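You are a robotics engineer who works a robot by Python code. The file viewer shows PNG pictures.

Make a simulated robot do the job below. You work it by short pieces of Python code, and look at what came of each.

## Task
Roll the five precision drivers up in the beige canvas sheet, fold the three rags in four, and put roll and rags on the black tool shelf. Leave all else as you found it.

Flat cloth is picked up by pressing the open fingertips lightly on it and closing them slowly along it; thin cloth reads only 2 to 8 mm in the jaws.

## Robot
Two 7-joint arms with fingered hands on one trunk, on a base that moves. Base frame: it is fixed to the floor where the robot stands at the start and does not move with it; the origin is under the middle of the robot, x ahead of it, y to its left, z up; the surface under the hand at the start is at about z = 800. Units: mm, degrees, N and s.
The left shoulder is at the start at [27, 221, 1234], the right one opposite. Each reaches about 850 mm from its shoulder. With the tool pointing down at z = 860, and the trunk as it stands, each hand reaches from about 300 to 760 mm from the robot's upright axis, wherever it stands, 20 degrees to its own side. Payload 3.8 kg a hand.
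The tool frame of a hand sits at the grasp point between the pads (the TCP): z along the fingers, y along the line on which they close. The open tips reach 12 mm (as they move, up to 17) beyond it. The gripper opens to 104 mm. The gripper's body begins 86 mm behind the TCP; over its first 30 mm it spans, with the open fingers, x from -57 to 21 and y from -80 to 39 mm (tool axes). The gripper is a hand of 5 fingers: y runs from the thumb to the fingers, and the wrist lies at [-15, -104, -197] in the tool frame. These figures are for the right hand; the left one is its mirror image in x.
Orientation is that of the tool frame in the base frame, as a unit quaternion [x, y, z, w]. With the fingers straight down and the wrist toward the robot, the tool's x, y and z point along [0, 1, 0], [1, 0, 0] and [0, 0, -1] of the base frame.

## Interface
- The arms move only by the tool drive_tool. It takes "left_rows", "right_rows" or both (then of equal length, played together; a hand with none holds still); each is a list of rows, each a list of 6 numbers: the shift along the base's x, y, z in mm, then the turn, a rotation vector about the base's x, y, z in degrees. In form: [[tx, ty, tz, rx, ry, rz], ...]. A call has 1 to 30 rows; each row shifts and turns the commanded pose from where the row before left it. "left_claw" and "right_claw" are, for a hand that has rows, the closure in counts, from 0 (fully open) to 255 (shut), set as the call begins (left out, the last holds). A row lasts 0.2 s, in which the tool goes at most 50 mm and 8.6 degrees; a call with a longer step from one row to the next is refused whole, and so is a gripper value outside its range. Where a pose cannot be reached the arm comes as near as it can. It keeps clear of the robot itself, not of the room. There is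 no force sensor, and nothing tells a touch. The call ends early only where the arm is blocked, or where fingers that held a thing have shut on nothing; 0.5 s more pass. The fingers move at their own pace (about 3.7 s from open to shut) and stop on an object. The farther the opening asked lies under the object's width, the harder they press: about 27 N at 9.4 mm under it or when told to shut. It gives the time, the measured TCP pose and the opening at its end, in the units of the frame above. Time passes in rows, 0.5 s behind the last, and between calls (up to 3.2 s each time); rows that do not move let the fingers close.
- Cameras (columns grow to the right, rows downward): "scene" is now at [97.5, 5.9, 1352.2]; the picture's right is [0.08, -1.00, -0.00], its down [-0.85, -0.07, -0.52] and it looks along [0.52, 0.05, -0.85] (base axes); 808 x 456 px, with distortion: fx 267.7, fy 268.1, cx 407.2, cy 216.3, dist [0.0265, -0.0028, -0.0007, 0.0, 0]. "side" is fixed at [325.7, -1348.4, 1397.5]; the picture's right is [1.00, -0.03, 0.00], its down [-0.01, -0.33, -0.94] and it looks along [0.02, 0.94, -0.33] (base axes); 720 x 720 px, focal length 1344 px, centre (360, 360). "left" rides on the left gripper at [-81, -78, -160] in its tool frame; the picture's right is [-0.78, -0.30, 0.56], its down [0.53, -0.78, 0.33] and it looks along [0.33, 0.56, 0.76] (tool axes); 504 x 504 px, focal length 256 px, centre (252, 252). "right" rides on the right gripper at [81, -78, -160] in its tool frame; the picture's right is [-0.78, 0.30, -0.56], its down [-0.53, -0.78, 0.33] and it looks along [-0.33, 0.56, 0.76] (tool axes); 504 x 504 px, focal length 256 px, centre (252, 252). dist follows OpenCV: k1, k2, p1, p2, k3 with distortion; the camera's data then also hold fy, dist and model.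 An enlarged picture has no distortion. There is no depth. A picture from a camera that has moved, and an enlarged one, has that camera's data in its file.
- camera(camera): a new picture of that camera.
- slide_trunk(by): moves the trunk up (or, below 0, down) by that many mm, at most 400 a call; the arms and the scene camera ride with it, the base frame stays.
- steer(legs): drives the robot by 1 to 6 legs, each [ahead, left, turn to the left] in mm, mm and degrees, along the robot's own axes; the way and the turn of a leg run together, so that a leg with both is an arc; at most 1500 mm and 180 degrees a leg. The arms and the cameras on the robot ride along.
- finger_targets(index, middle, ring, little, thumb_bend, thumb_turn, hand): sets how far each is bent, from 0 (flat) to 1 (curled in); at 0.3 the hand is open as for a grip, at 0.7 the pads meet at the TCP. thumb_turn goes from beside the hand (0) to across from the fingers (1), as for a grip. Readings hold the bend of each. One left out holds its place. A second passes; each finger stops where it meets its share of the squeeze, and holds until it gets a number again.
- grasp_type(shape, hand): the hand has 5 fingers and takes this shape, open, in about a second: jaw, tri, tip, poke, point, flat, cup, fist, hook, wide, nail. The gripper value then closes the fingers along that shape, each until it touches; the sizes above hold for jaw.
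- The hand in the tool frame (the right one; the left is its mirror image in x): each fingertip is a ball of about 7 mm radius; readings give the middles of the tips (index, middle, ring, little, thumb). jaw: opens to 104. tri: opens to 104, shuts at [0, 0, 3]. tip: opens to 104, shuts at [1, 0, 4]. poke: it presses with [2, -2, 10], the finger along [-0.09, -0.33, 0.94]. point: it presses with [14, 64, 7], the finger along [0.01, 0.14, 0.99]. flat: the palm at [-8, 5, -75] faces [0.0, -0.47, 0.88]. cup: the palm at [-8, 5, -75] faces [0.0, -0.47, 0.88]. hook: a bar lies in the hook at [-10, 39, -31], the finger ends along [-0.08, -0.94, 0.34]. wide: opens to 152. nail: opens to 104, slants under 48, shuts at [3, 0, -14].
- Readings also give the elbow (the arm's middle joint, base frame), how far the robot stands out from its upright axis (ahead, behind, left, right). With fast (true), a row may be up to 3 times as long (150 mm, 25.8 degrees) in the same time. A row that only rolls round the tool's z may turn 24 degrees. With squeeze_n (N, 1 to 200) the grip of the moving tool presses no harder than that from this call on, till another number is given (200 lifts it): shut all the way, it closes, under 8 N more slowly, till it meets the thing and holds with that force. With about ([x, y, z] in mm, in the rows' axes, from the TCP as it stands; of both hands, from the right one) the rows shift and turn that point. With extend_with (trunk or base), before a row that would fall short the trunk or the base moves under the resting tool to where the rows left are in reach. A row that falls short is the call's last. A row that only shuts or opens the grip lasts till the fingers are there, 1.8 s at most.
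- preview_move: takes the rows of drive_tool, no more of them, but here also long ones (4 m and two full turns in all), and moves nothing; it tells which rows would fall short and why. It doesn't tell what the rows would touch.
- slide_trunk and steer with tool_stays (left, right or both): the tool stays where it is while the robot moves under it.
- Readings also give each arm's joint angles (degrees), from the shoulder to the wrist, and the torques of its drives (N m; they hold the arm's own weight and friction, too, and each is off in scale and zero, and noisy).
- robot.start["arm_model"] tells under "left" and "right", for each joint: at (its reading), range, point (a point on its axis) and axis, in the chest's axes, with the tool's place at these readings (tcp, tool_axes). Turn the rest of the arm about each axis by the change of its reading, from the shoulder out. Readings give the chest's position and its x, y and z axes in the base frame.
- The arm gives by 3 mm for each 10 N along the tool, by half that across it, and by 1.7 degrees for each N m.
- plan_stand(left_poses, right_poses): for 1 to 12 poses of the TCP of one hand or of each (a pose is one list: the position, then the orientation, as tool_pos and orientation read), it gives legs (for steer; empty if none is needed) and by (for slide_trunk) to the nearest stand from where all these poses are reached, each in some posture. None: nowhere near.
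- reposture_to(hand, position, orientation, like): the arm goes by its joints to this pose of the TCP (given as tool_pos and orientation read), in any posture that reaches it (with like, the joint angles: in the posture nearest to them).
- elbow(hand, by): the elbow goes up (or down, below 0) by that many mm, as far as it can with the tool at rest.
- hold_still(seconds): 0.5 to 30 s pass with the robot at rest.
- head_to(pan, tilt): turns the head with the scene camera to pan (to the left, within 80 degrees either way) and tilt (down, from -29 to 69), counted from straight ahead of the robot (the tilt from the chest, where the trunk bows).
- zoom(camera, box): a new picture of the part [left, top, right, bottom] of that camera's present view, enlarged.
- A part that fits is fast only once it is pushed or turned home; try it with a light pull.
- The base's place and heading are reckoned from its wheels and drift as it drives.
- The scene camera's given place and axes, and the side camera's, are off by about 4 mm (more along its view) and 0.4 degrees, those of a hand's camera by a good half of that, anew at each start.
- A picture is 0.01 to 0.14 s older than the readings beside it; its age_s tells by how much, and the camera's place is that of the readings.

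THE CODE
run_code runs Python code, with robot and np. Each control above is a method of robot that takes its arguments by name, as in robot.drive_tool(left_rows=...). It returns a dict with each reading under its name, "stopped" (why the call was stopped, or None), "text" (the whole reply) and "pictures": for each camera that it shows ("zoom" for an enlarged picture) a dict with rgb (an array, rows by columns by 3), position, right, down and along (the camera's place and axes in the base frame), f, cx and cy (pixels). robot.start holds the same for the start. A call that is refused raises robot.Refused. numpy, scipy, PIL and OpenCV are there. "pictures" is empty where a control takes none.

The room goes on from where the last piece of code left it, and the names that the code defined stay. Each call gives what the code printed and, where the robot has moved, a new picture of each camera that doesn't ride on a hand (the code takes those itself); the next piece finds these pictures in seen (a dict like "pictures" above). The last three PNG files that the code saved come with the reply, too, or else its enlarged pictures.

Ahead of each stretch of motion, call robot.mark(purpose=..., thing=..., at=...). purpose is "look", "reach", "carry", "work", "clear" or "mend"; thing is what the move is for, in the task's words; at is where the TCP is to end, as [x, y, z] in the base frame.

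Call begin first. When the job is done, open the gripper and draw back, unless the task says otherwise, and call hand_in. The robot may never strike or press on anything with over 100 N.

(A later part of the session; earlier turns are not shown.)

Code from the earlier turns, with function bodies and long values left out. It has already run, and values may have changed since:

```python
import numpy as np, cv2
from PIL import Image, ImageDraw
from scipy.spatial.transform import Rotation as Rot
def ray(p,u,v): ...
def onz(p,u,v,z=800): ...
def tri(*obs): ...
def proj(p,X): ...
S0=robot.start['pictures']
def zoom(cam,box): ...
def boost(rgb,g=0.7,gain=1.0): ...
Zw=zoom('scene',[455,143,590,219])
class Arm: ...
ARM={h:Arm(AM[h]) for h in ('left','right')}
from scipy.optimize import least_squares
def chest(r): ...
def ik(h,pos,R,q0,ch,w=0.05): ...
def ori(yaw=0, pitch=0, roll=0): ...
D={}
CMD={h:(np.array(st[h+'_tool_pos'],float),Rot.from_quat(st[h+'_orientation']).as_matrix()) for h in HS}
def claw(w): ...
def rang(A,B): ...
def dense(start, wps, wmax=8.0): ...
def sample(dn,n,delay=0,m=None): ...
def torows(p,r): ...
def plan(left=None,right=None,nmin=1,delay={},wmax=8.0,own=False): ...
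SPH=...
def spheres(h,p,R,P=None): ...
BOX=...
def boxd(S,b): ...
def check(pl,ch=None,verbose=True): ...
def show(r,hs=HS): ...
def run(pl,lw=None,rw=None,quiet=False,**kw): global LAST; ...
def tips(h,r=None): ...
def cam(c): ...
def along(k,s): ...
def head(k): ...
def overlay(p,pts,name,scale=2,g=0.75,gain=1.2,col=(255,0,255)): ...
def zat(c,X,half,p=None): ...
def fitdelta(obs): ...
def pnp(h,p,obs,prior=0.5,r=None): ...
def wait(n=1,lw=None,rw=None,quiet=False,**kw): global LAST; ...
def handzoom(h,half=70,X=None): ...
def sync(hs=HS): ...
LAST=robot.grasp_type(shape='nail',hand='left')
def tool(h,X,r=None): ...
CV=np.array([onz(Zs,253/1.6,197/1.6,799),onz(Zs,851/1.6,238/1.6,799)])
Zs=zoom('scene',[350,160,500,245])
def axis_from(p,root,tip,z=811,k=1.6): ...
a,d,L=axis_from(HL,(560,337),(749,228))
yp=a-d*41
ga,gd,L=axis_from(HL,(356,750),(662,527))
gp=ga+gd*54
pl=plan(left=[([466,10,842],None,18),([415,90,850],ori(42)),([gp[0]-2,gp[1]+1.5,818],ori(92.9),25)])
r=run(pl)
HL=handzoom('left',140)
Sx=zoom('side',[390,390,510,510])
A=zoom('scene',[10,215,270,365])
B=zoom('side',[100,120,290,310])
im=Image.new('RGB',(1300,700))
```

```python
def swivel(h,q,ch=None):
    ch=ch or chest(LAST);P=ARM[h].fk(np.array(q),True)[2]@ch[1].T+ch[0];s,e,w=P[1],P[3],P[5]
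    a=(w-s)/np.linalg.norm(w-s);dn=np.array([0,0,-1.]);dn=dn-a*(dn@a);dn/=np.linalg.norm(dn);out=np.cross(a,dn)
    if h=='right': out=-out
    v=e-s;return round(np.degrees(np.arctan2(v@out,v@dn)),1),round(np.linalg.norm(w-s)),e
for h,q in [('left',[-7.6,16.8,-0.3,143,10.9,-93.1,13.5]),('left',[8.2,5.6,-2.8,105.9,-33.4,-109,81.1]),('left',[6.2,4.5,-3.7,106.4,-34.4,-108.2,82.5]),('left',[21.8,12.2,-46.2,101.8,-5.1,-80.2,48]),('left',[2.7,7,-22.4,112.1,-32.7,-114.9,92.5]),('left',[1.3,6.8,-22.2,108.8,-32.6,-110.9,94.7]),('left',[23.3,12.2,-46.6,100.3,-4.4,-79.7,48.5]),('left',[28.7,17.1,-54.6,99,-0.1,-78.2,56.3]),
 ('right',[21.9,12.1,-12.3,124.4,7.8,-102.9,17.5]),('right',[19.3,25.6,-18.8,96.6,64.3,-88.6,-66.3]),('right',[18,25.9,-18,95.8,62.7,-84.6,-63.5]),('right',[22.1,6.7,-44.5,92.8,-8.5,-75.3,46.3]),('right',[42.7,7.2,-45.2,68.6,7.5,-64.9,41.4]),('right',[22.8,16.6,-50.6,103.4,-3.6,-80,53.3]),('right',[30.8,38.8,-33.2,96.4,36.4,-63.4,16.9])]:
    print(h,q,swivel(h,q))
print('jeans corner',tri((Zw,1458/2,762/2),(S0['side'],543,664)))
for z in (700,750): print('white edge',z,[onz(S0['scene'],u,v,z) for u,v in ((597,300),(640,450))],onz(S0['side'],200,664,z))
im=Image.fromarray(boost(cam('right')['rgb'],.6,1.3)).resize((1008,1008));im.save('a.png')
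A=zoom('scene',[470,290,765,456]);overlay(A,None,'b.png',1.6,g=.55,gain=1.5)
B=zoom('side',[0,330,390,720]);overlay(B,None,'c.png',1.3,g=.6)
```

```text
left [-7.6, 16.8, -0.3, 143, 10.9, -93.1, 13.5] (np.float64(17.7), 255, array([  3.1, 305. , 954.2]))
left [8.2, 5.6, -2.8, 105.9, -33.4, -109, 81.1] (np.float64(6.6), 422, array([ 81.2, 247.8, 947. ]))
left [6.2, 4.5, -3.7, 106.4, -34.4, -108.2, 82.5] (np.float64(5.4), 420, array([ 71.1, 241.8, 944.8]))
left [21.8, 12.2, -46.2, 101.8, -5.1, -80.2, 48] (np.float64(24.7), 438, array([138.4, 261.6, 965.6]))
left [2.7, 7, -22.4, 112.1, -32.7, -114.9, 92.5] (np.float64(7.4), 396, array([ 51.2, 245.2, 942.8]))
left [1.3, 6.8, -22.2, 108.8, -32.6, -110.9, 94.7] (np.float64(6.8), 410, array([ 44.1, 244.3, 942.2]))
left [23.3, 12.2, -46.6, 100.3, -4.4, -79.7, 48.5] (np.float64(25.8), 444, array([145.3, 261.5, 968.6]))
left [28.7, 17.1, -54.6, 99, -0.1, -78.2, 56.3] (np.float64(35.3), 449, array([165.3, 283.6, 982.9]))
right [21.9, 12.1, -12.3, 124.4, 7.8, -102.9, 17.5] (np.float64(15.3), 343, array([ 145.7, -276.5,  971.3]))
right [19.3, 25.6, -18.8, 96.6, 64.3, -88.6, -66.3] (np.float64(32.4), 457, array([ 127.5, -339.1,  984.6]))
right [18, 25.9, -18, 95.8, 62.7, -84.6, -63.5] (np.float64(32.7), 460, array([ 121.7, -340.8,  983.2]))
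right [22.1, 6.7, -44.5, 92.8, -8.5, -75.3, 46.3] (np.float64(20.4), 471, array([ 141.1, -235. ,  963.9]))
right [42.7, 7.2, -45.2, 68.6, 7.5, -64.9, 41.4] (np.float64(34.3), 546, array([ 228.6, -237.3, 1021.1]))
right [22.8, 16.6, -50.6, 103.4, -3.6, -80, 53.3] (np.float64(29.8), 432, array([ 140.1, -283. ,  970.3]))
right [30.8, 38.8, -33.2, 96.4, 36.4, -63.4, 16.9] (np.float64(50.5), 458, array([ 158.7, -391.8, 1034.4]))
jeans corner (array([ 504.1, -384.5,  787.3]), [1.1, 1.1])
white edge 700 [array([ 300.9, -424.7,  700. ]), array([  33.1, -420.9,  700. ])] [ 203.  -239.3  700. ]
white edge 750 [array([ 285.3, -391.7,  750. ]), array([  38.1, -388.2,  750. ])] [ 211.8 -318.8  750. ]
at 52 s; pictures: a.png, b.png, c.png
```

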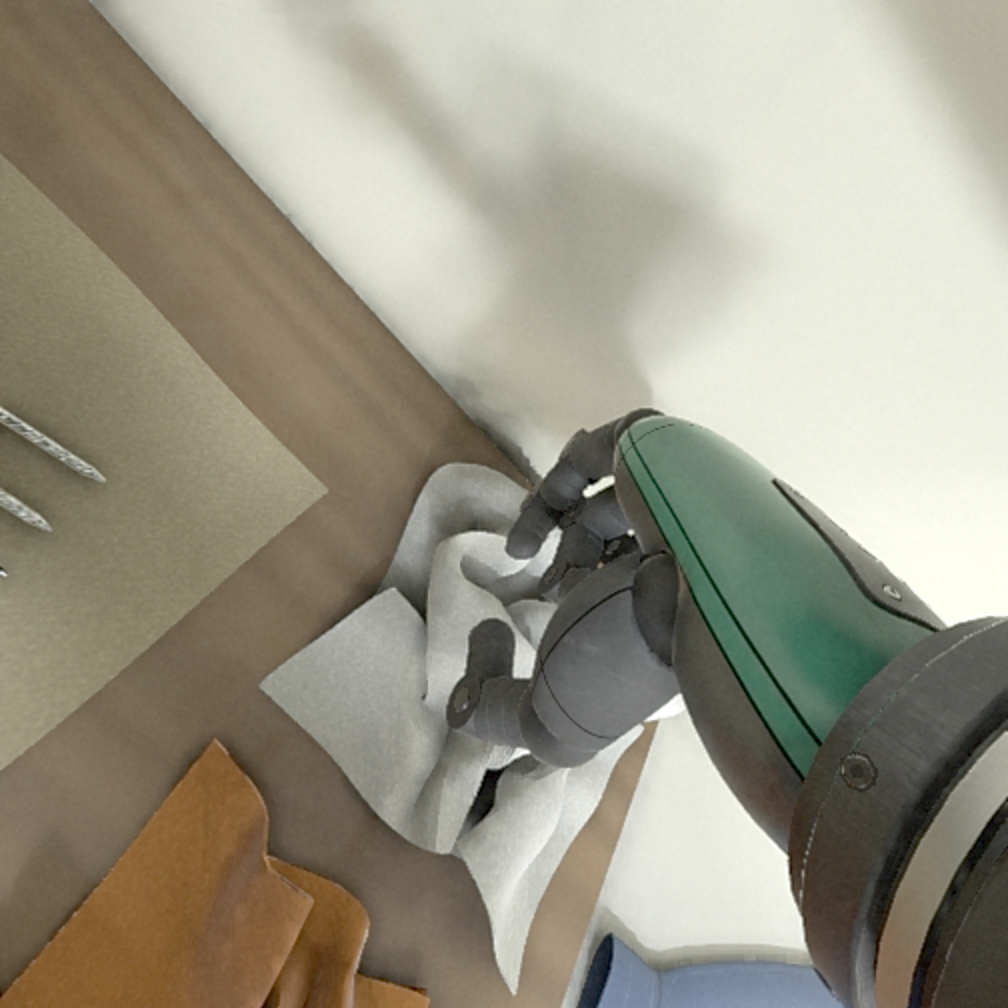

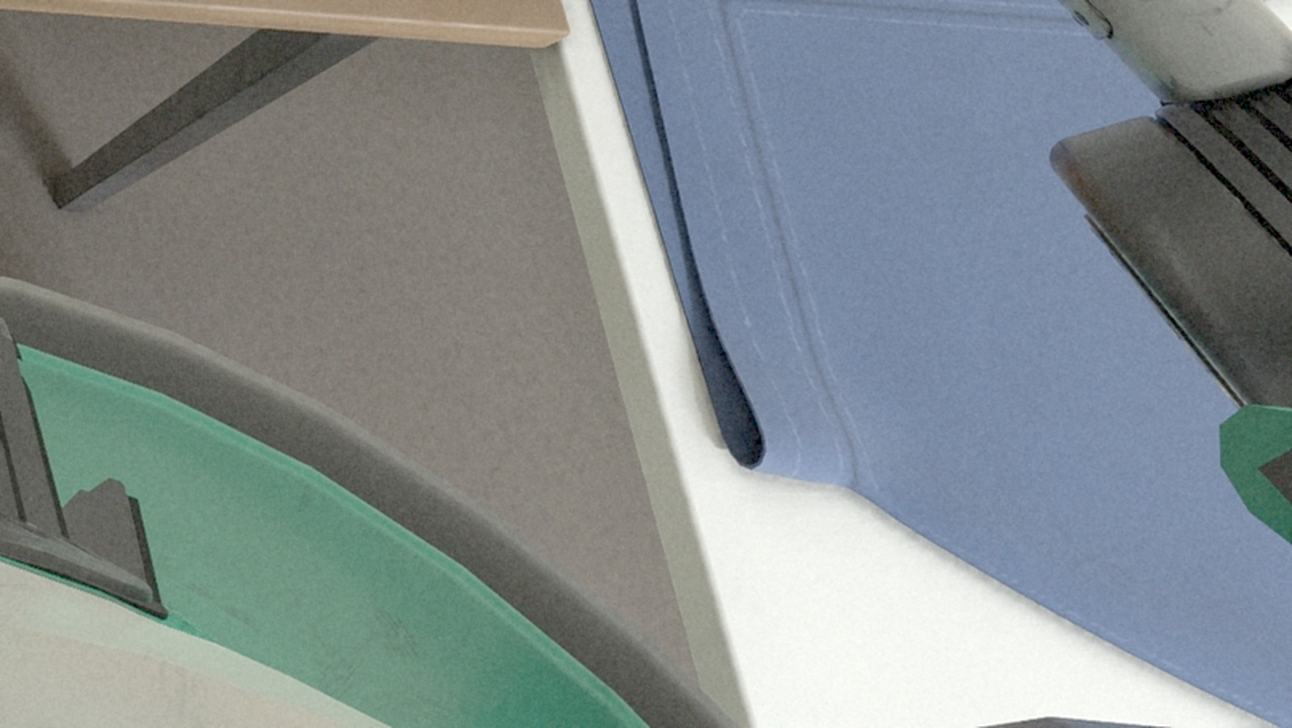

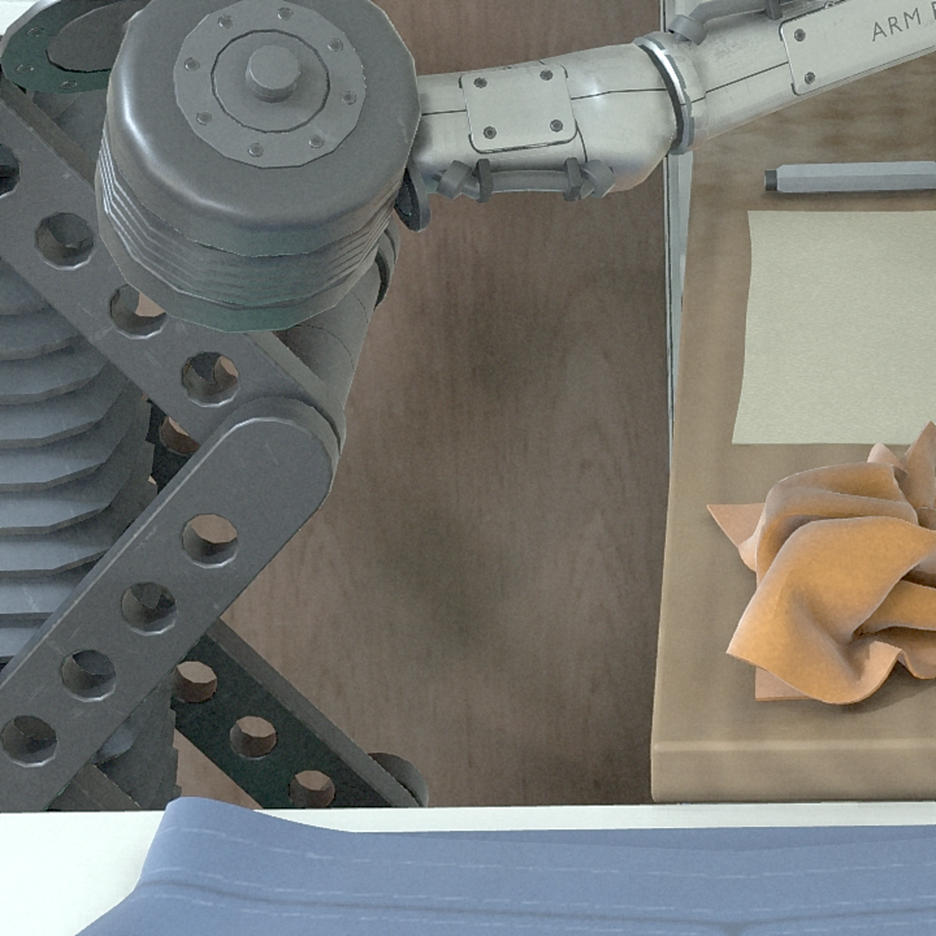

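```python
robot.mark(purpose='mend',thing='left elbow clear of the door lever',at=[467,5,845])
LAST=robot.elbow(hand='left',by=-16);show(LAST,['left']);sync(['left'])
r=run(plan(left=[(CMD['left'][0]+[0,0,28],None,14)]))
```

```text
t 52.6 stopped None chest [-12.4, -0.3, 1236.3]
left [467.    5.8 815. ] err [0.1 0.4 0.2] 0.0 w 27.0 elbow [150.1, 270.1, 972.0] q [24.7, 14.1, -49.8, 99.1, -3.3, -78.1, 51.8] tq [10.61, -1.89, 3.07, 6.4, -0.58, 0.42, -0.01]
    tips [[-2.1, 20.4, -14.0], [8.9, -3.7, -47.1], [24.8, -7.2, -54.6], [37.5, -7.8, -61.8], [-1.8, -22.1, -14.5]]
t 53.8 stopped None chest [-12.4, -0.2, 1236.3]
left [466.9   5.4 843.4] err [-0.1 -0.4  0.4] 0.0 w 27.0 elbow [156.1, 269.0, 974.8] q [25.9, 13.8, -48.7, 102.6, -2.2, -82.4, 50.4] tq [9.92, -1.59, 3.28, 6.53, -0.56, 0.33, 0.01]
    tips [[-2.1, 20.4, -14.0], [8.9, -3.7, -47.1], [24.8, -7.2, -54.6], [37.5, -7.8, -61.8], [-1.8, -22.1, -14.5]]
at 54 s; pictures: scene, side
```

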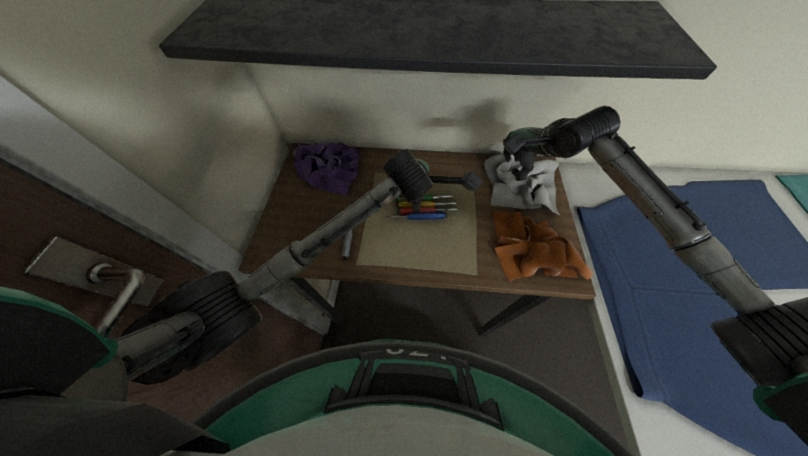

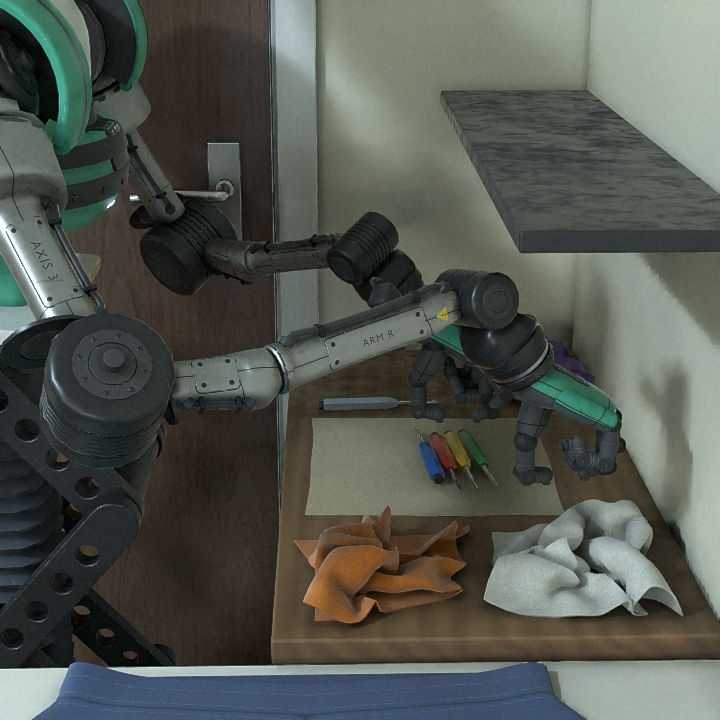

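```python
robot.mark(purpose='look',thing='floor to the right of and behind the robot',at=[467,5,843])
LAST=robot.head_to(pan=-80,tilt=45)
P=cam('scene');overlay(P,[[0,-320,0],[-80,-365,0],[-400,-45,0],[-400,-300,0],[-400,-45,700],[-400,-300,700],[-500,-368,780]],'a.png',2,g=.6,gain=1.3)
```

```text
at 56 s; pictures: scene, side, a.png
```

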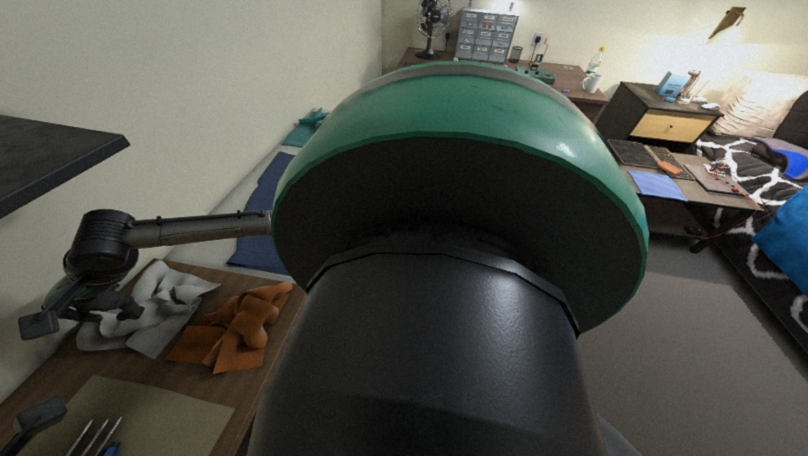

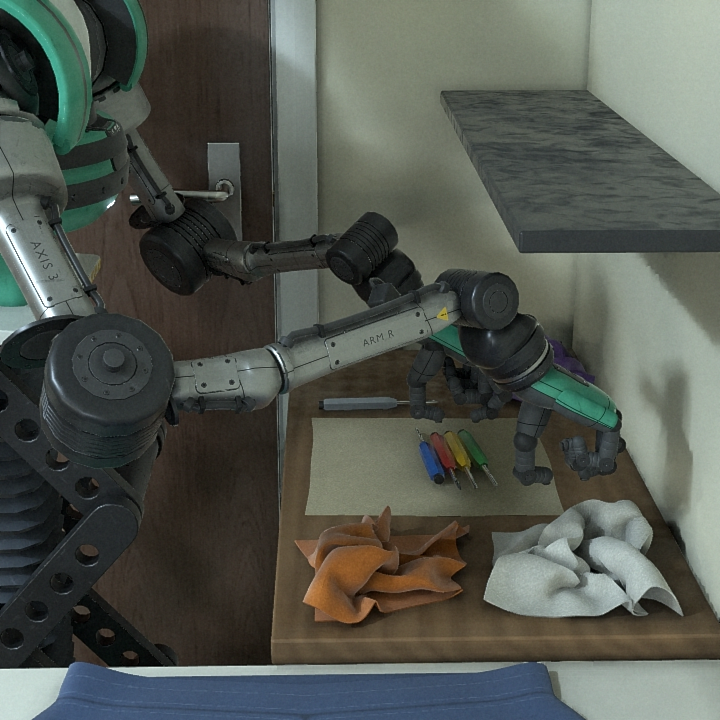

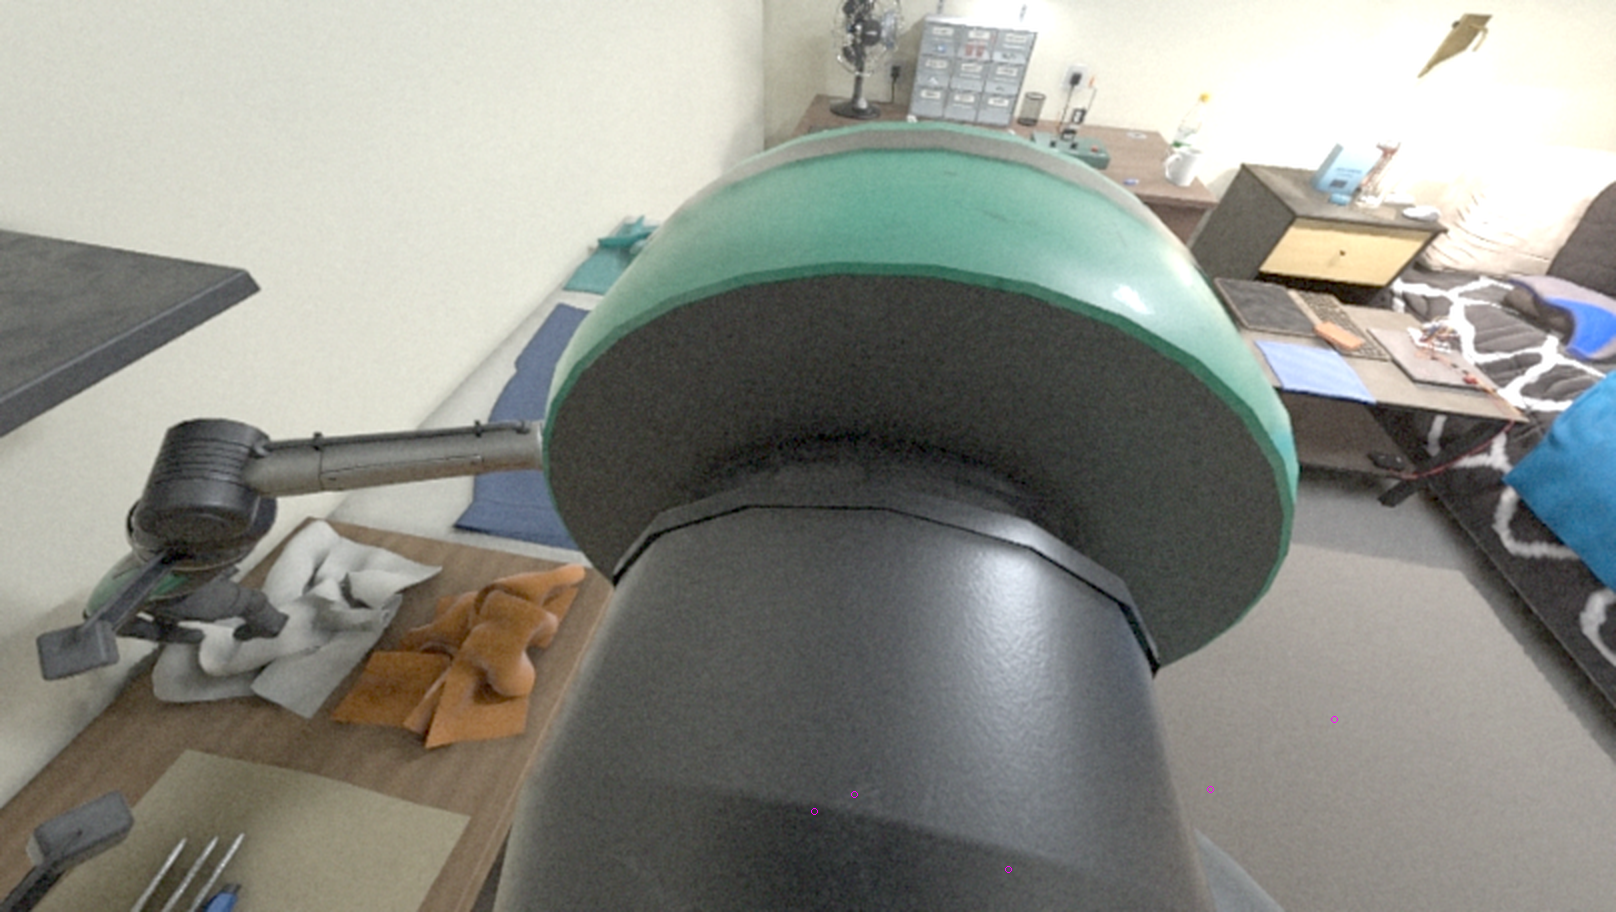

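```python
robot.mark(purpose='mend',thing='stand with room for the left elbow',at=[387,-40,843])
LAST=robot.steer(legs=[[-80,-45,0]]);print(LAST['stopped'],LAST['robot x, y, heading'],LAST['stands out'])
LAST=robot.head_to(pan=4.6,tilt=46);show(LAST);sync()
P=cam('scene')
FIX=np.array([[277.1,388.7,795.8],[278.5,-359.7,798.5],[664.9,392.2,794.5],[663.4,-357.9,798.5],[475.7,388.8,1148.1],[475.4,-358.4,1150.2]])
overlay(P,np.r_[FIX,CV,D['grey']],'a.png',2)
```

```text
None [-77.5, -45.9, -0.1] [610.0, 370.0, 340.0, 470.0]
t 59.6 stopped None chest [-93.2, -44.0, 1236.2]
left [386.2 -38.8 843.3] err [-80.8 -44.6   0.3] 0.0 w 27.0 elbow [74.8, 226.0, 974.9] q [25.9, 13.9, -48.7, 102.6, -2.1, -82.4, 50.4] tq [10.16, -2.11, 3.32, 6.49, -0.5, 0.41, -0.05]
    tips [[-2.1, 20.4, -14.0], [8.9, -3.7, -47.1], [24.8, -7.2, -54.6], [37.5, -7.8, -61.8], [-1.8, -22.1, -14.5]]
right [ 469.1 -250.2  868.3] err [-80.9 -45.2   0.3] 0.5 w 25.5 elbow [77.0, -436.0, 1034.0] q [30.8, 38.8, -33.2, 96.4, 36.4, -63.4, 16.9] tq [13.51, 3.93, 7.67, 5.3, 0.01, 0.84, 0.05]
    tips [[1.9, 20.3, -12.8], [-9.2, -3.6, -47.7], [-25.1, -7.4, -55.0], [-35.5, -7.8, -61.9], [2.2, -21.8, -15.2]]
at 60 s; pictures: scene, side, a.png
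```

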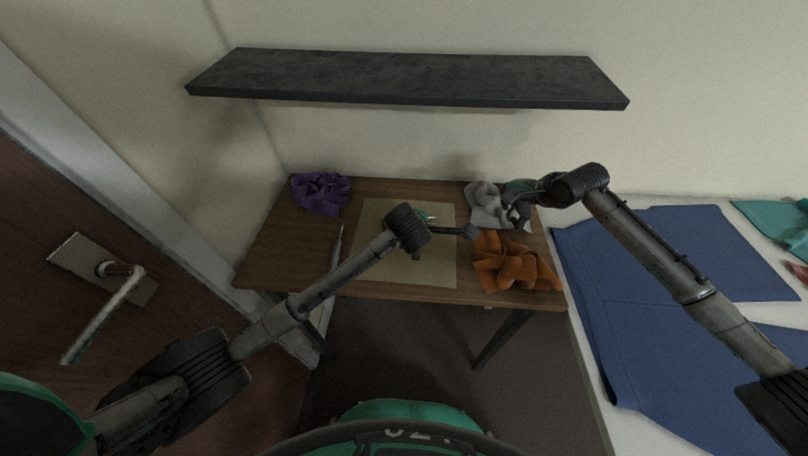

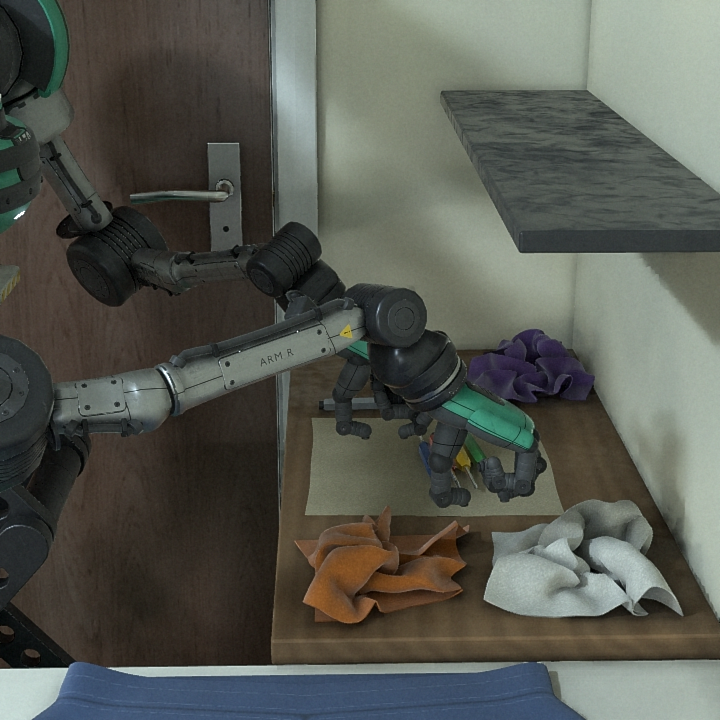

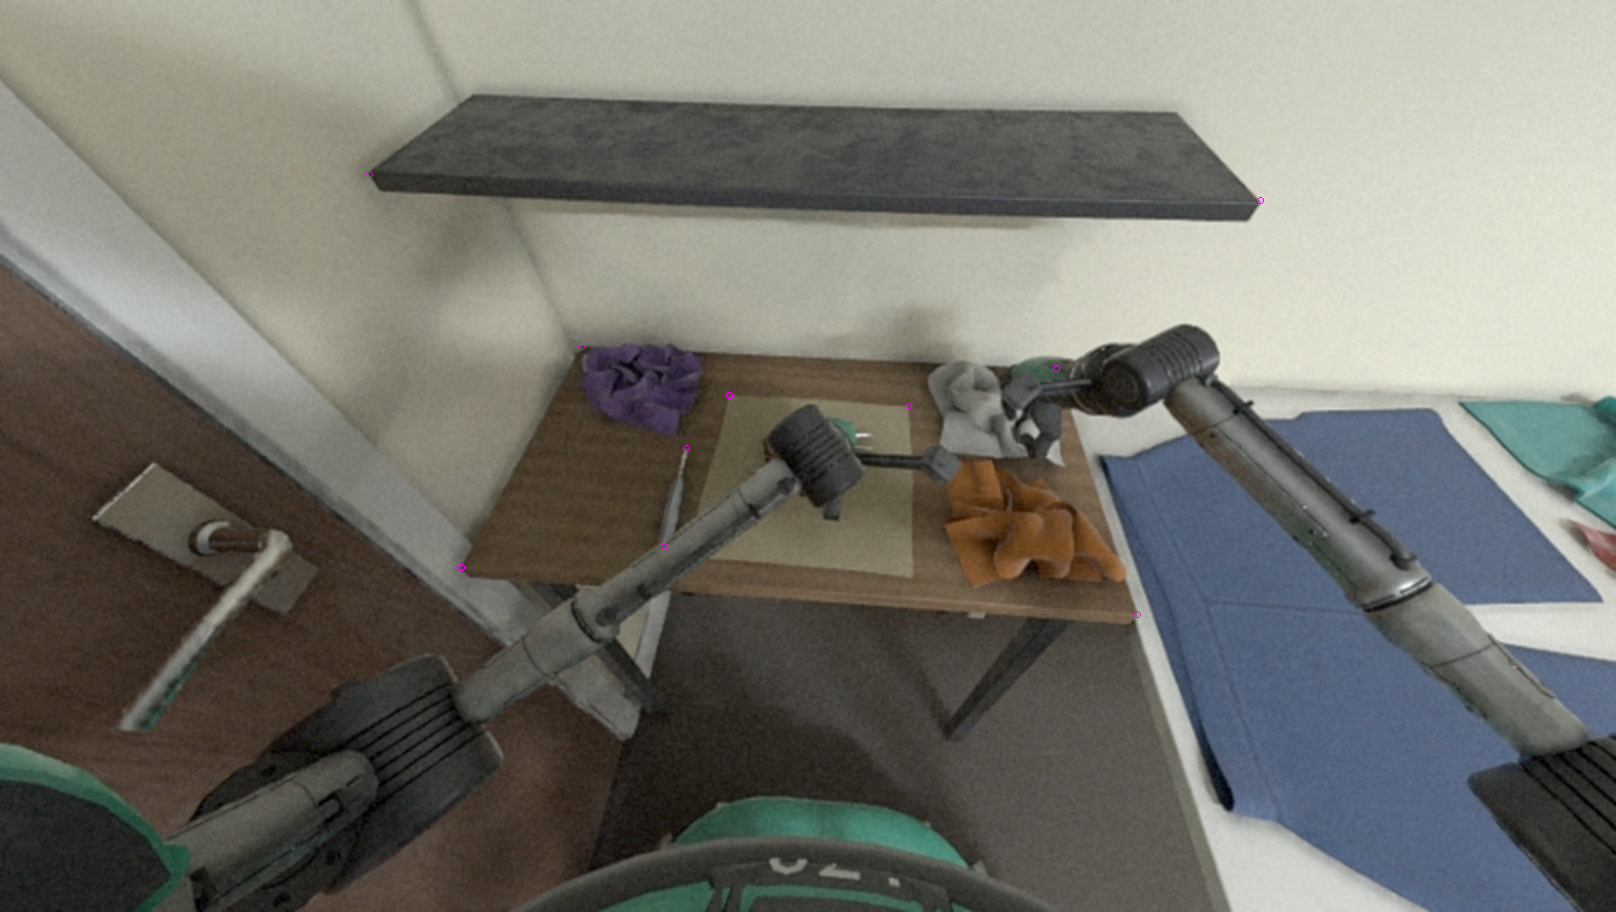

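```python
def spheres(h,p,R,P=None):
    s=SPH.copy()
    if h=='left': s[:,0]*=-1
    out=np.c_[s[:,:3]@R.T+p,s[:,3]]
    if P is not None:
        ex=[np.r_[P[3],76]]+[np.r_[P[3]+(P[5]-P[3])*t,30] for t in (.25,.45,.65,.85)]+[np.r_[P[1]+(P[3]-P[1])*t,45] for t in (.6,.8)]
        out=np.r_[out,np.array(ex)]
    return out
BOX['lever']=([62,350,1004],[202,420,1027])
pl=plan(left=[([375,70,848],ori(45)),([gp[0]-2,gp[1]+1.5,820],ori(92.9),25)],right=[([550,-205,868],None,25)],own=True)
check(pl)
```

```text
left end q [  18.    -3.8  -16.3   90.1  -37.7 -114.    96.6] elbow [ 47.8 149.3 959.8]
right end q [ 45.5  23.9 -38.1  72.9  33.7 -60.9  11.9] elbow [ 147.2 -367.  1045.9]
rows 13 {'hands': (39, (14, 14), 0), 'right shelf': (22, 11, 5)}
every row is in reach
at 60 s; pictures: scene, side
```

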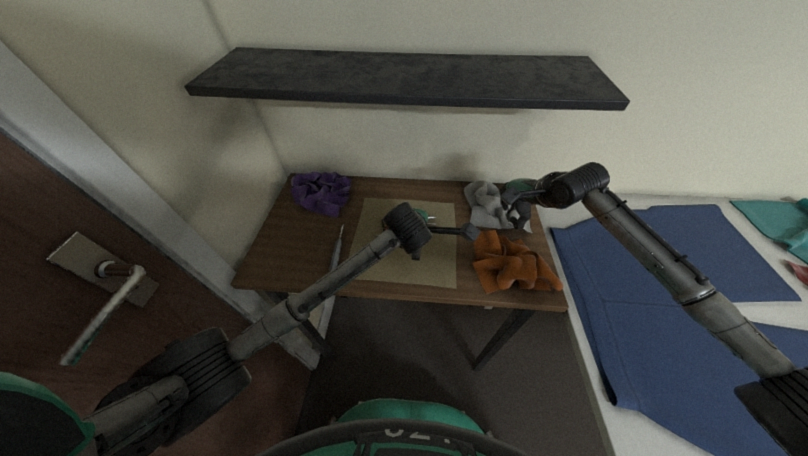

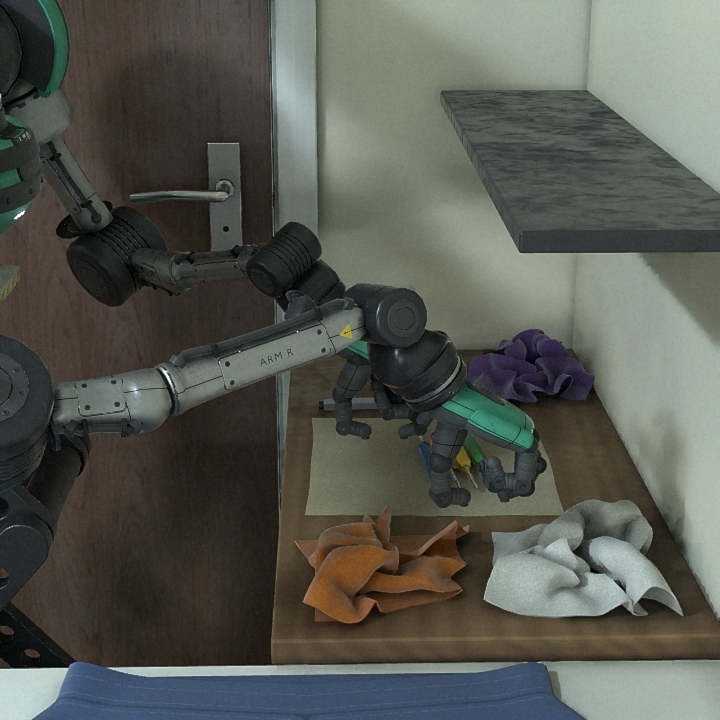

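```python
def iksw(h,pos,R,sw,q0=None,ch=None):
    ch=ch or chest(LAST);c,C=ch;a=ARM[h];p=C.T@(np.array(pos)-c);Rc=C.T@R
    q0=np.array(LAST[h+'_joint angles']) if q0 is None else q0
    def f(q):
        t,Rq,P=a.fk(q,True);P=P@C.T+c;s,e,w=P[1],P[3],P[5]
        ax=(w-s)/np.linalg.norm(w-s);dn=np.array([0,0,-1.]);dn=dn-ax*(dn@ax);dn/=np.linalg.norm(dn);out=np.cross(ax,dn)*(1 if h=='left' else -1)
        return np.r_[t-p,np.degrees(Rot.from_matrix(Rc.T@Rq).as_rotvec())*3,np.degrees(np.arctan2((e-s)@out,(e-s)@dn))-sw]
    s=least_squares(f,q0);return s.x,np.linalg.norm(s.fun),a.fk(s.x,True)[2][3]@C.T+c
def scan(h,pos,R,sws=(0,10,20,30,45,60),ch=None):
    q=None
    for sw in sws:
        q,e,E=iksw(h,pos,R,sw,q,ch);print('  sw',sw,q,round(e,1),E)
for z,yaw,pit in ((820,93,0),(796,93,0),(812,80,0),(812,85,5)):
    print(z,yaw,pit);scan('left',[368,160,z],ori(yaw,pit))
print('right');scan('right',[372,163,815],ori(93))
```

```text
820 93 0
  sw 0 [  18.    -4.3  -15.9   90.   -38.3 -113.8   96.3] 0.0 [ 47.6 147.1 960. ]
  sw 10 [  20.5    2.8  -22.6   90.   -28.2 -117.4  102.5] 0.0 [ 58.7 179.6 962.7]
  sw 20 [  23.7    9.4  -29.6   90.   -17.3 -120.   109.5] 0.0 [ 72.  210.3 970.6]
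  sw 30 [  27.9   15.6  -37.2   90.    -6.  -121.4  117.1] 0.0 [ 87.1 238.3 983.6]
  sw 45 [  36.1   23.7  -50.    90.    11.2 -120.9  128.8] 0.0 [ 112.3  273.5 1011.6]
  sw 60 [  46.6   29.7  -64.8   90.    27.7 -117.6  139.6] 0.0 [ 138.9  298.3 1048.1]
796 93 0
  sw 0 [  17.4   -4.1  -15.9   86.6  -37.3 -110.6   98.9] 0.0 [ 44.6 148.  958.8]
  sw 10 [  19.8    2.7  -22.9   86.6  -27.4 -114.1  104.9] 0.0 [ 55.3 179.3 961.3]
  sw 20 [  23.     9.2  -30.1   86.6  -17.  -116.5  111.5] 0.0 [ 68.5 208.8 968.8]
  sw 30 [  27.1   15.2  -37.9   86.6   -6.1 -117.8  118.6] 0.0 [ 83.6 235.7 981. ]
  sw 45 [  35.1   22.9  -51.    86.6   10.5 -117.5  129.6] 0.0 [ 109.   269.3 1007.4]
  sw 60 [  45.3   28.6  -65.8   86.6   26.4 -114.4  139.9] 0.0 [ 136.1  292.8 1041.8]
812 80 0
  sw 0 [  13.3   -3.   -16.5   94.9  -38.5 -106.1   86.1] 0.0 [ 24.7 153.5 952. ]
  sw 10 [  15.9    4.3  -22.9   94.9  -29.4 -110.    92.1] 0.0 [ 36.6 187.5 954.8]
  sw 20 [  19.3   11.3  -29.7   94.9  -19.7 -112.9   99. ] 0.0 [ 51.  219.6 963. ]
  sw 30 [  23.7   17.7  -37.1   94.9   -9.6 -114.7  106.3] 0.0 [ 67.6 248.8 976.3]
  sw 45 [  32.3   26.2  -49.9   94.9    6.1 -115.   117.8] 0.0 [  95.3  285.3 1005.1]
  sw 60 [  43.5   32.4  -64.9   94.9   21.3 -112.5  128.9] 0.0 [ 124.7  310.8 1042.7]
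812 85 5
  sw 0 [  15.3   -4.   -18.5   90.3  -43.3 -108.9   91.7] 0.0 [ 34.  146.9 955.4]
  sw 10 [  18.     2.9  -25.2   90.3  -33.9 -113.    97.3] 0.0 [ 46.6 179.  958. ]
  sw 20 [  21.6    9.4  -32.2   90.3  -23.8 -116.3  103.7] 0.0 [ 61.6 209.1 965.8]
  sw 30 [  26.1   15.4  -39.9   90.3  -13.  -118.4  110.9] 0.0 [ 78.6 236.3 978.5]
  sw 45 [  34.7   23.2  -52.8   90.3    3.6 -119.2  122.3] 0.0 [ 106.5  270.  1006. ]
  sw 60 [  45.5   28.7  -67.5   90.3   20.1 -117.1  133.5] 0.0 [ 135.8  293.2 1041.8]
right
  sw 0 [ 41.4 -24.2 -27.7  45.6  32.3 -70.5 -62.8] 0.0 [ 127.4 -133.3 1044.5]
  sw 10 [ 43.7 -20.7 -35.9  45.6  40.5 -68.3 -59.7] 0.0 [ 137.3 -146.  1045.8]
  sw 20 [ 46.5 -17.6 -44.1  45.6  48.7 -65.7 -56.9] 0.0 [ 147.7 -157.6 1049.6]
  sw 30 [ 49.6 -14.9 -52.4  45.6  57.  -62.8 -54.4] 0.0 [ 158.3 -167.9 1056. ]
  sw 45 [ 55.  -11.7 -64.8  45.6  69.6 -57.9 -51.6] 0.0 [ 174.  -180.2 1069.6]
  sw 60 [ 60.9  -9.7 -77.5  45.6  82.6 -52.6 -50. ] 0.0 [ 188.4 -187.8 1087.3]
at 60 s; pictures: none, as the robot has not moved
```

```python
pl=plan(left=[([378,60,845],ori(38)),([369,150,825],ori(76),25),([gp[0]-2,gp[1]+1.5,815],ori(82),15)],right=[([550,-205,868],None,25)],own=True)
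check(pl)
robot.mark(purpose='reach',thing='grey precision driver',at=[float(gp[0]),float(gp[1]),815])
r=run(pl)
if r['stopped']: sync()
HL=handzoom('left',140);overlay(HL,tips('left'),'b.png',1.6)
Zs=zoom('scene',[340,190,480,290]);overlay(Zs,None,'a.png',1.6)
Sx=zoom('side',[395,395,515,515]);overlay(Sx,None,'c.png',1.2)
```

```text
left end q [  18.5    8.1  -26.7   94.5  -23.8 -113.3   97.4] elbow [ 48.  204.9 959.9]
right end q [ 45.5  23.9 -38.1  72.9  33.7 -60.9  11.9] elbow [ 147.2 -367.  1045.9]
rows 12 {'hands': (39, (14, 14), 0), 'right shelf': (22, 11, 5)}
every row is in reach
t 62.3 stopped None chest [-93.1, -43.9, 1236.3]
left [367.6 160.6 814.8] err [-0.   0.7 -0.2] 0.5 w 27.0 elbow [47.1, 201.0, 959.0] q [18.2, 7.3, -26.0, 94.2, -24.9, -113.3, 96.8] tq [10.56, -0.67, 1.61, 6.11, -0.67, -0.24, 0.0]
    tips [[-2.1, 20.4, -14.0], [8.9, -3.7, -47.1], [24.8, -7.2, -54.6], [37.5, -7.8, -61.8], [-1.8, -22.1, -14.5]]
right [ 549.6 -204.8  868.1] err [-0.4  0.2  0.1] 0.2 w 25.5 elbow [147.1, -367.2, 1044.9] q [45.3, 23.8, -37.8, 73.1, 33.7, -61.2, 11.6] tq [16.75, 0.84, 6.25, 5.71, 0.07, 0.85, 0.01]
    tips [[1.9, 20.3, -12.8], [-9.2, -3.6, -47.7], [-25.1, -7.4, -55.0], [-35.5, -7.8, -61.9], [2.2, -21.8, -15.2]]
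at 62 s; pictures: scene, side, b.png, a.png, c.png
```

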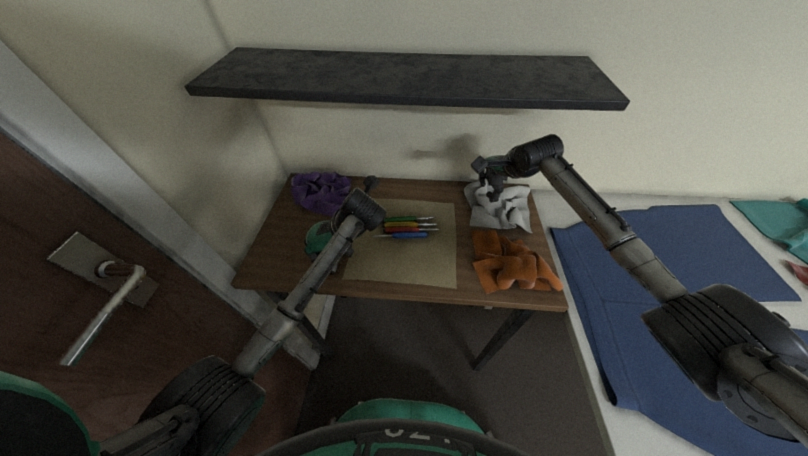

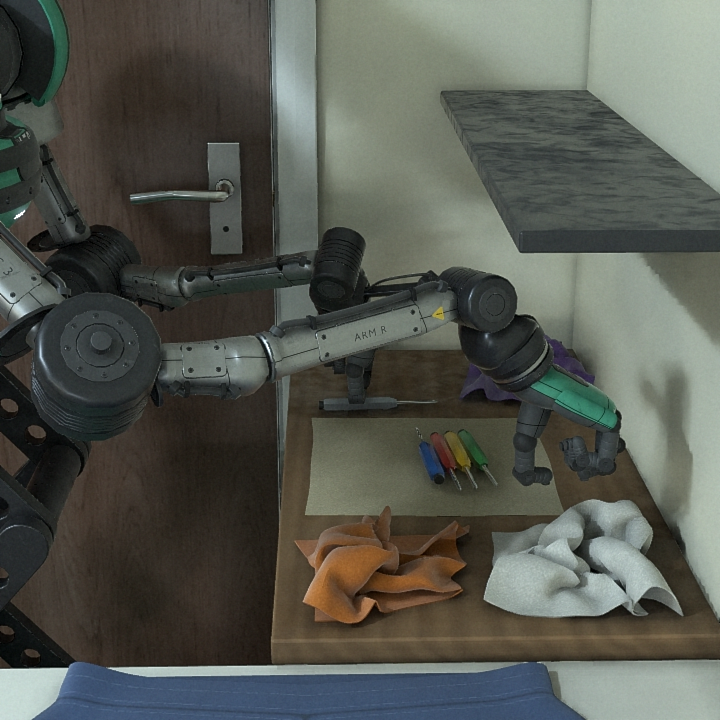

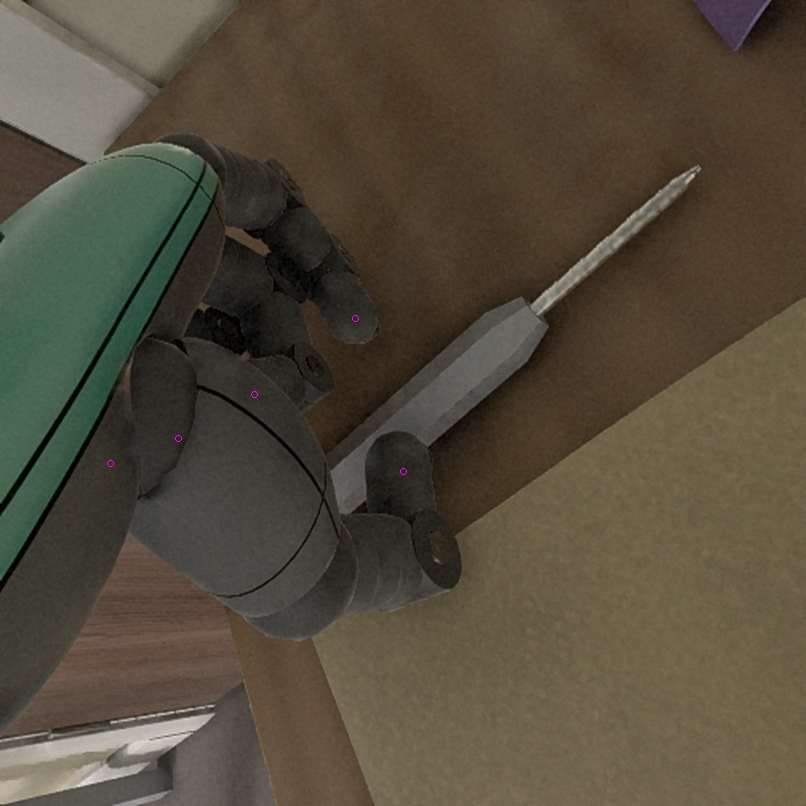

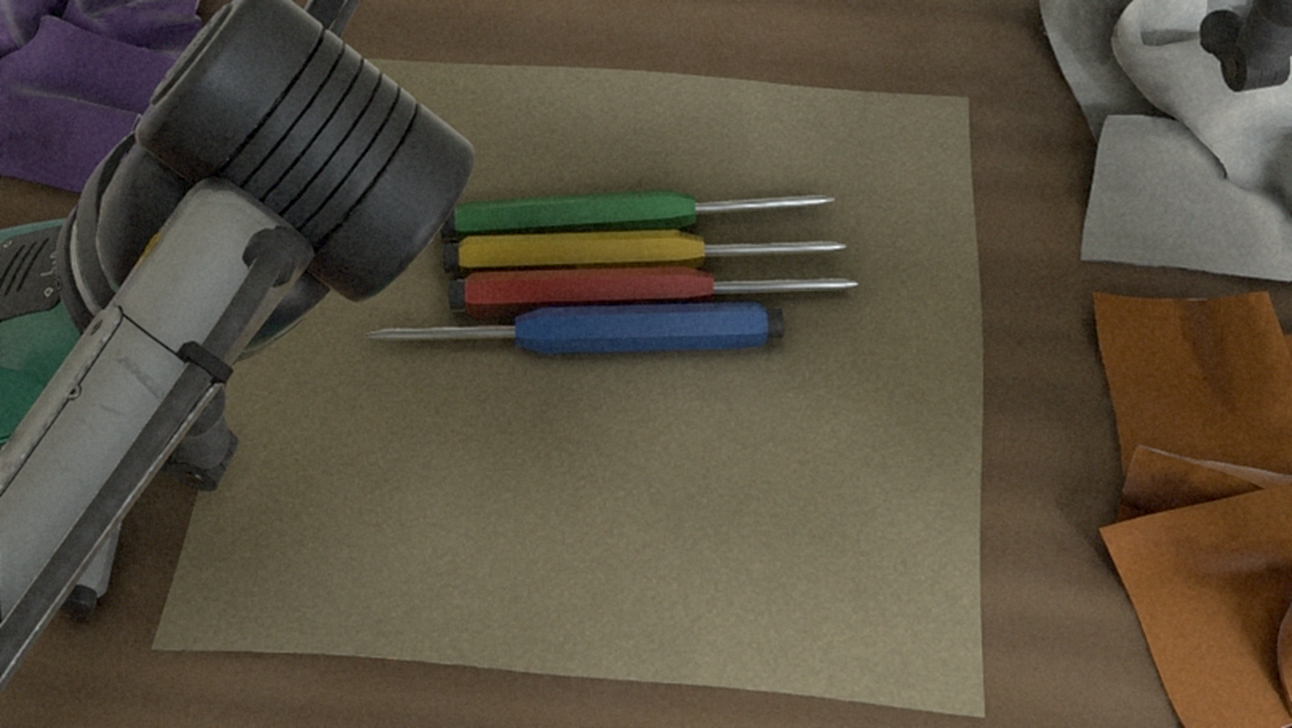

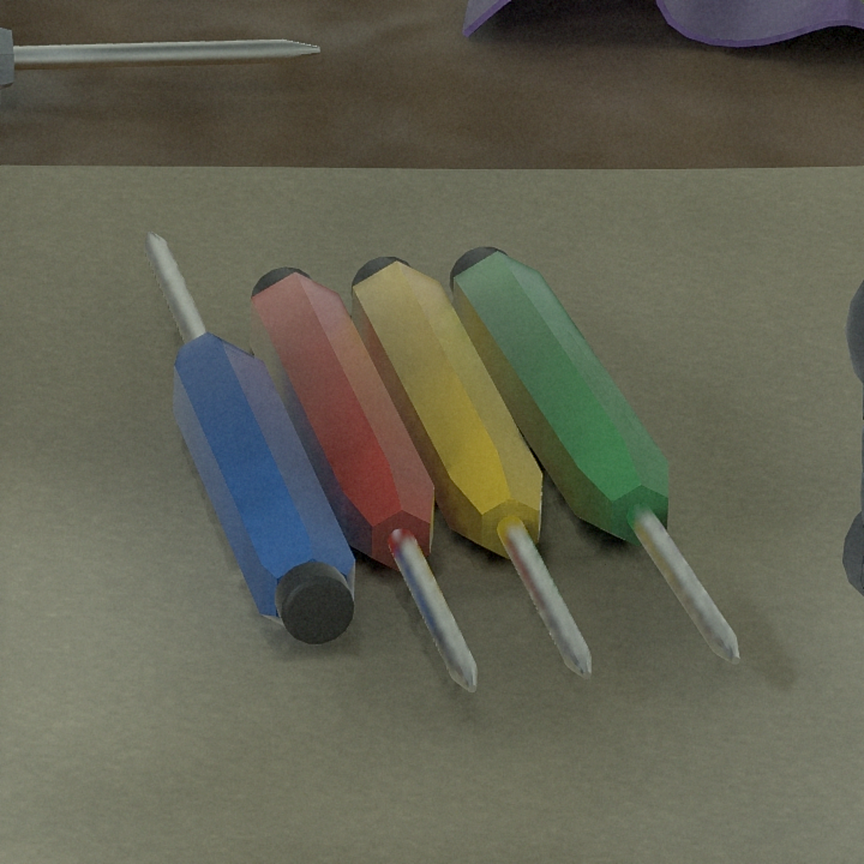

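```python
a,d,L=axis_from(HL,(537,312),(699,167));gp=a-d*41;print(a,L,gp,np.degrees(np.arctan2(d[1],d[0])))
for nm,uv in (('green',[(696,208),(833,200)]),('yellow',[(443,255),(705,248)]),('red',[(449,295),(714,287)]),('blue',[(516,331),(783,323)])):
    print(nm,[onz(Zs,u/1.6,v/1.6,807) for u,v in uv])
r=run(plan(left=[([gp[0]-2,gp[1]+1.5,805],None,8),([gp[0]-2,gp[1]+1.5,795],None,8)]))
wait(1,lw=0,squeeze_n=5)
robot.mark(purpose='carry',thing='grey precision driver',at=[462,8,826])
pl=plan(left=[([gp[0]-2,gp[1]+1,812],ori(81),8),([380,140,840],ori(62),25),([435,55,848],ori(22)),([462,8,826],ori(0),22)])
check(pl)
r=run(pl)
if r['stopped']: sync(['left'])
HL=handzoom('left',140);overlay(HL,tips('left'),'b.png',1.6)
Sx=zoom('side',[395,395,515,515]);overlay(Sx,tips('left'),'c.png',1.2)
```

```text
[409.2 158.8 811. ] 50.69035669702424 [368.3 156.  811. ] 3.8991972926768663
green [array([493.6, -24.4, 807. ]), array([501.3, -75.1, 807. ])]
yellow [array([464.4,  66.4, 807. ]), array([474.8, -28.7, 807. ])]
red [array([446.4,  61.7, 807. ]), array([457.1, -32.9, 807. ])]
blue [array([432.3,  35.9, 807. ]), array([442.8, -58. , 807. ])]
t 63.3 stopped None chest [-93.7, -44.1, 1236.4]
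left [366.6 158.  797. ] err [0.3 0.5 2. ] 0.4 w 27.4 elbow [44.9, 202.1, 959.1] q [17.8, 7.5, -27.0, 91.8, -24.1, -110.9, 99.2] tq [8.77, -0.89, 0.95, 4.7, -0.24, -0.06, -0.03]
    tips [[-2.1, 20.4, -14.0], [8.9, -3.7, -47.1], [24.8, -7.2, -54.6], [37.5, -7.8, -61.8], [-1.8, -22.1, -14.5]]
t 64.8 stopped None chest [-93.4, -44.0, 1236.3]
left [367.1 158.1 796.8] err [0.8 0.6 1.8] 0.4 w 13.9 elbow [44.9, 202.1, 959.1] q [17.9, 7.5, -27.0, 91.7, -24.2, -110.9, 99.2] tq [8.39, -0.7, 0.74, 5.01, -0.05, -0.23, -0.1]
    tips [[-2.6, 12.8, -15.0], [7.2, -3.5, -52.5], [25.6, -7.0, -60.3], [35.6, -8.7, -66.2], [-2.4, -15.3, -16.1]]
left end q [ 31.6  14.1 -42.6  88.3   4.4 -72.3  43. ] elbow [102.2 228.4 990.6]
rows 14 {'left lever': (43, 16, 11), 'hands': (46, (14, 14), 12)}
every row is in reach
t 68.1 stopped None chest [-93.0, -44.0, 1236.2]
left [461.9   7.8 826.6] err [-0.1 -0.2  0.6] 0.2 w 12.4 elbow [100.9, 227.1, 989.2] q [31.2, 13.6, -41.8, 88.4, 4.2, -72.5, 42.2] tq [12.13, -0.66, 4.07, 6.81, -0.47, 0.6, 0.01]
    tips [[-4.0, 13.0, -13.4], [8.6, -2.8, -57.0], [25.1, -6.6, -63.7], [36.6, -5.6, -69.4], [-3.7, -15.7, -15.0]]
at 68 s; pictures: scene, side, b.png, c.png
```

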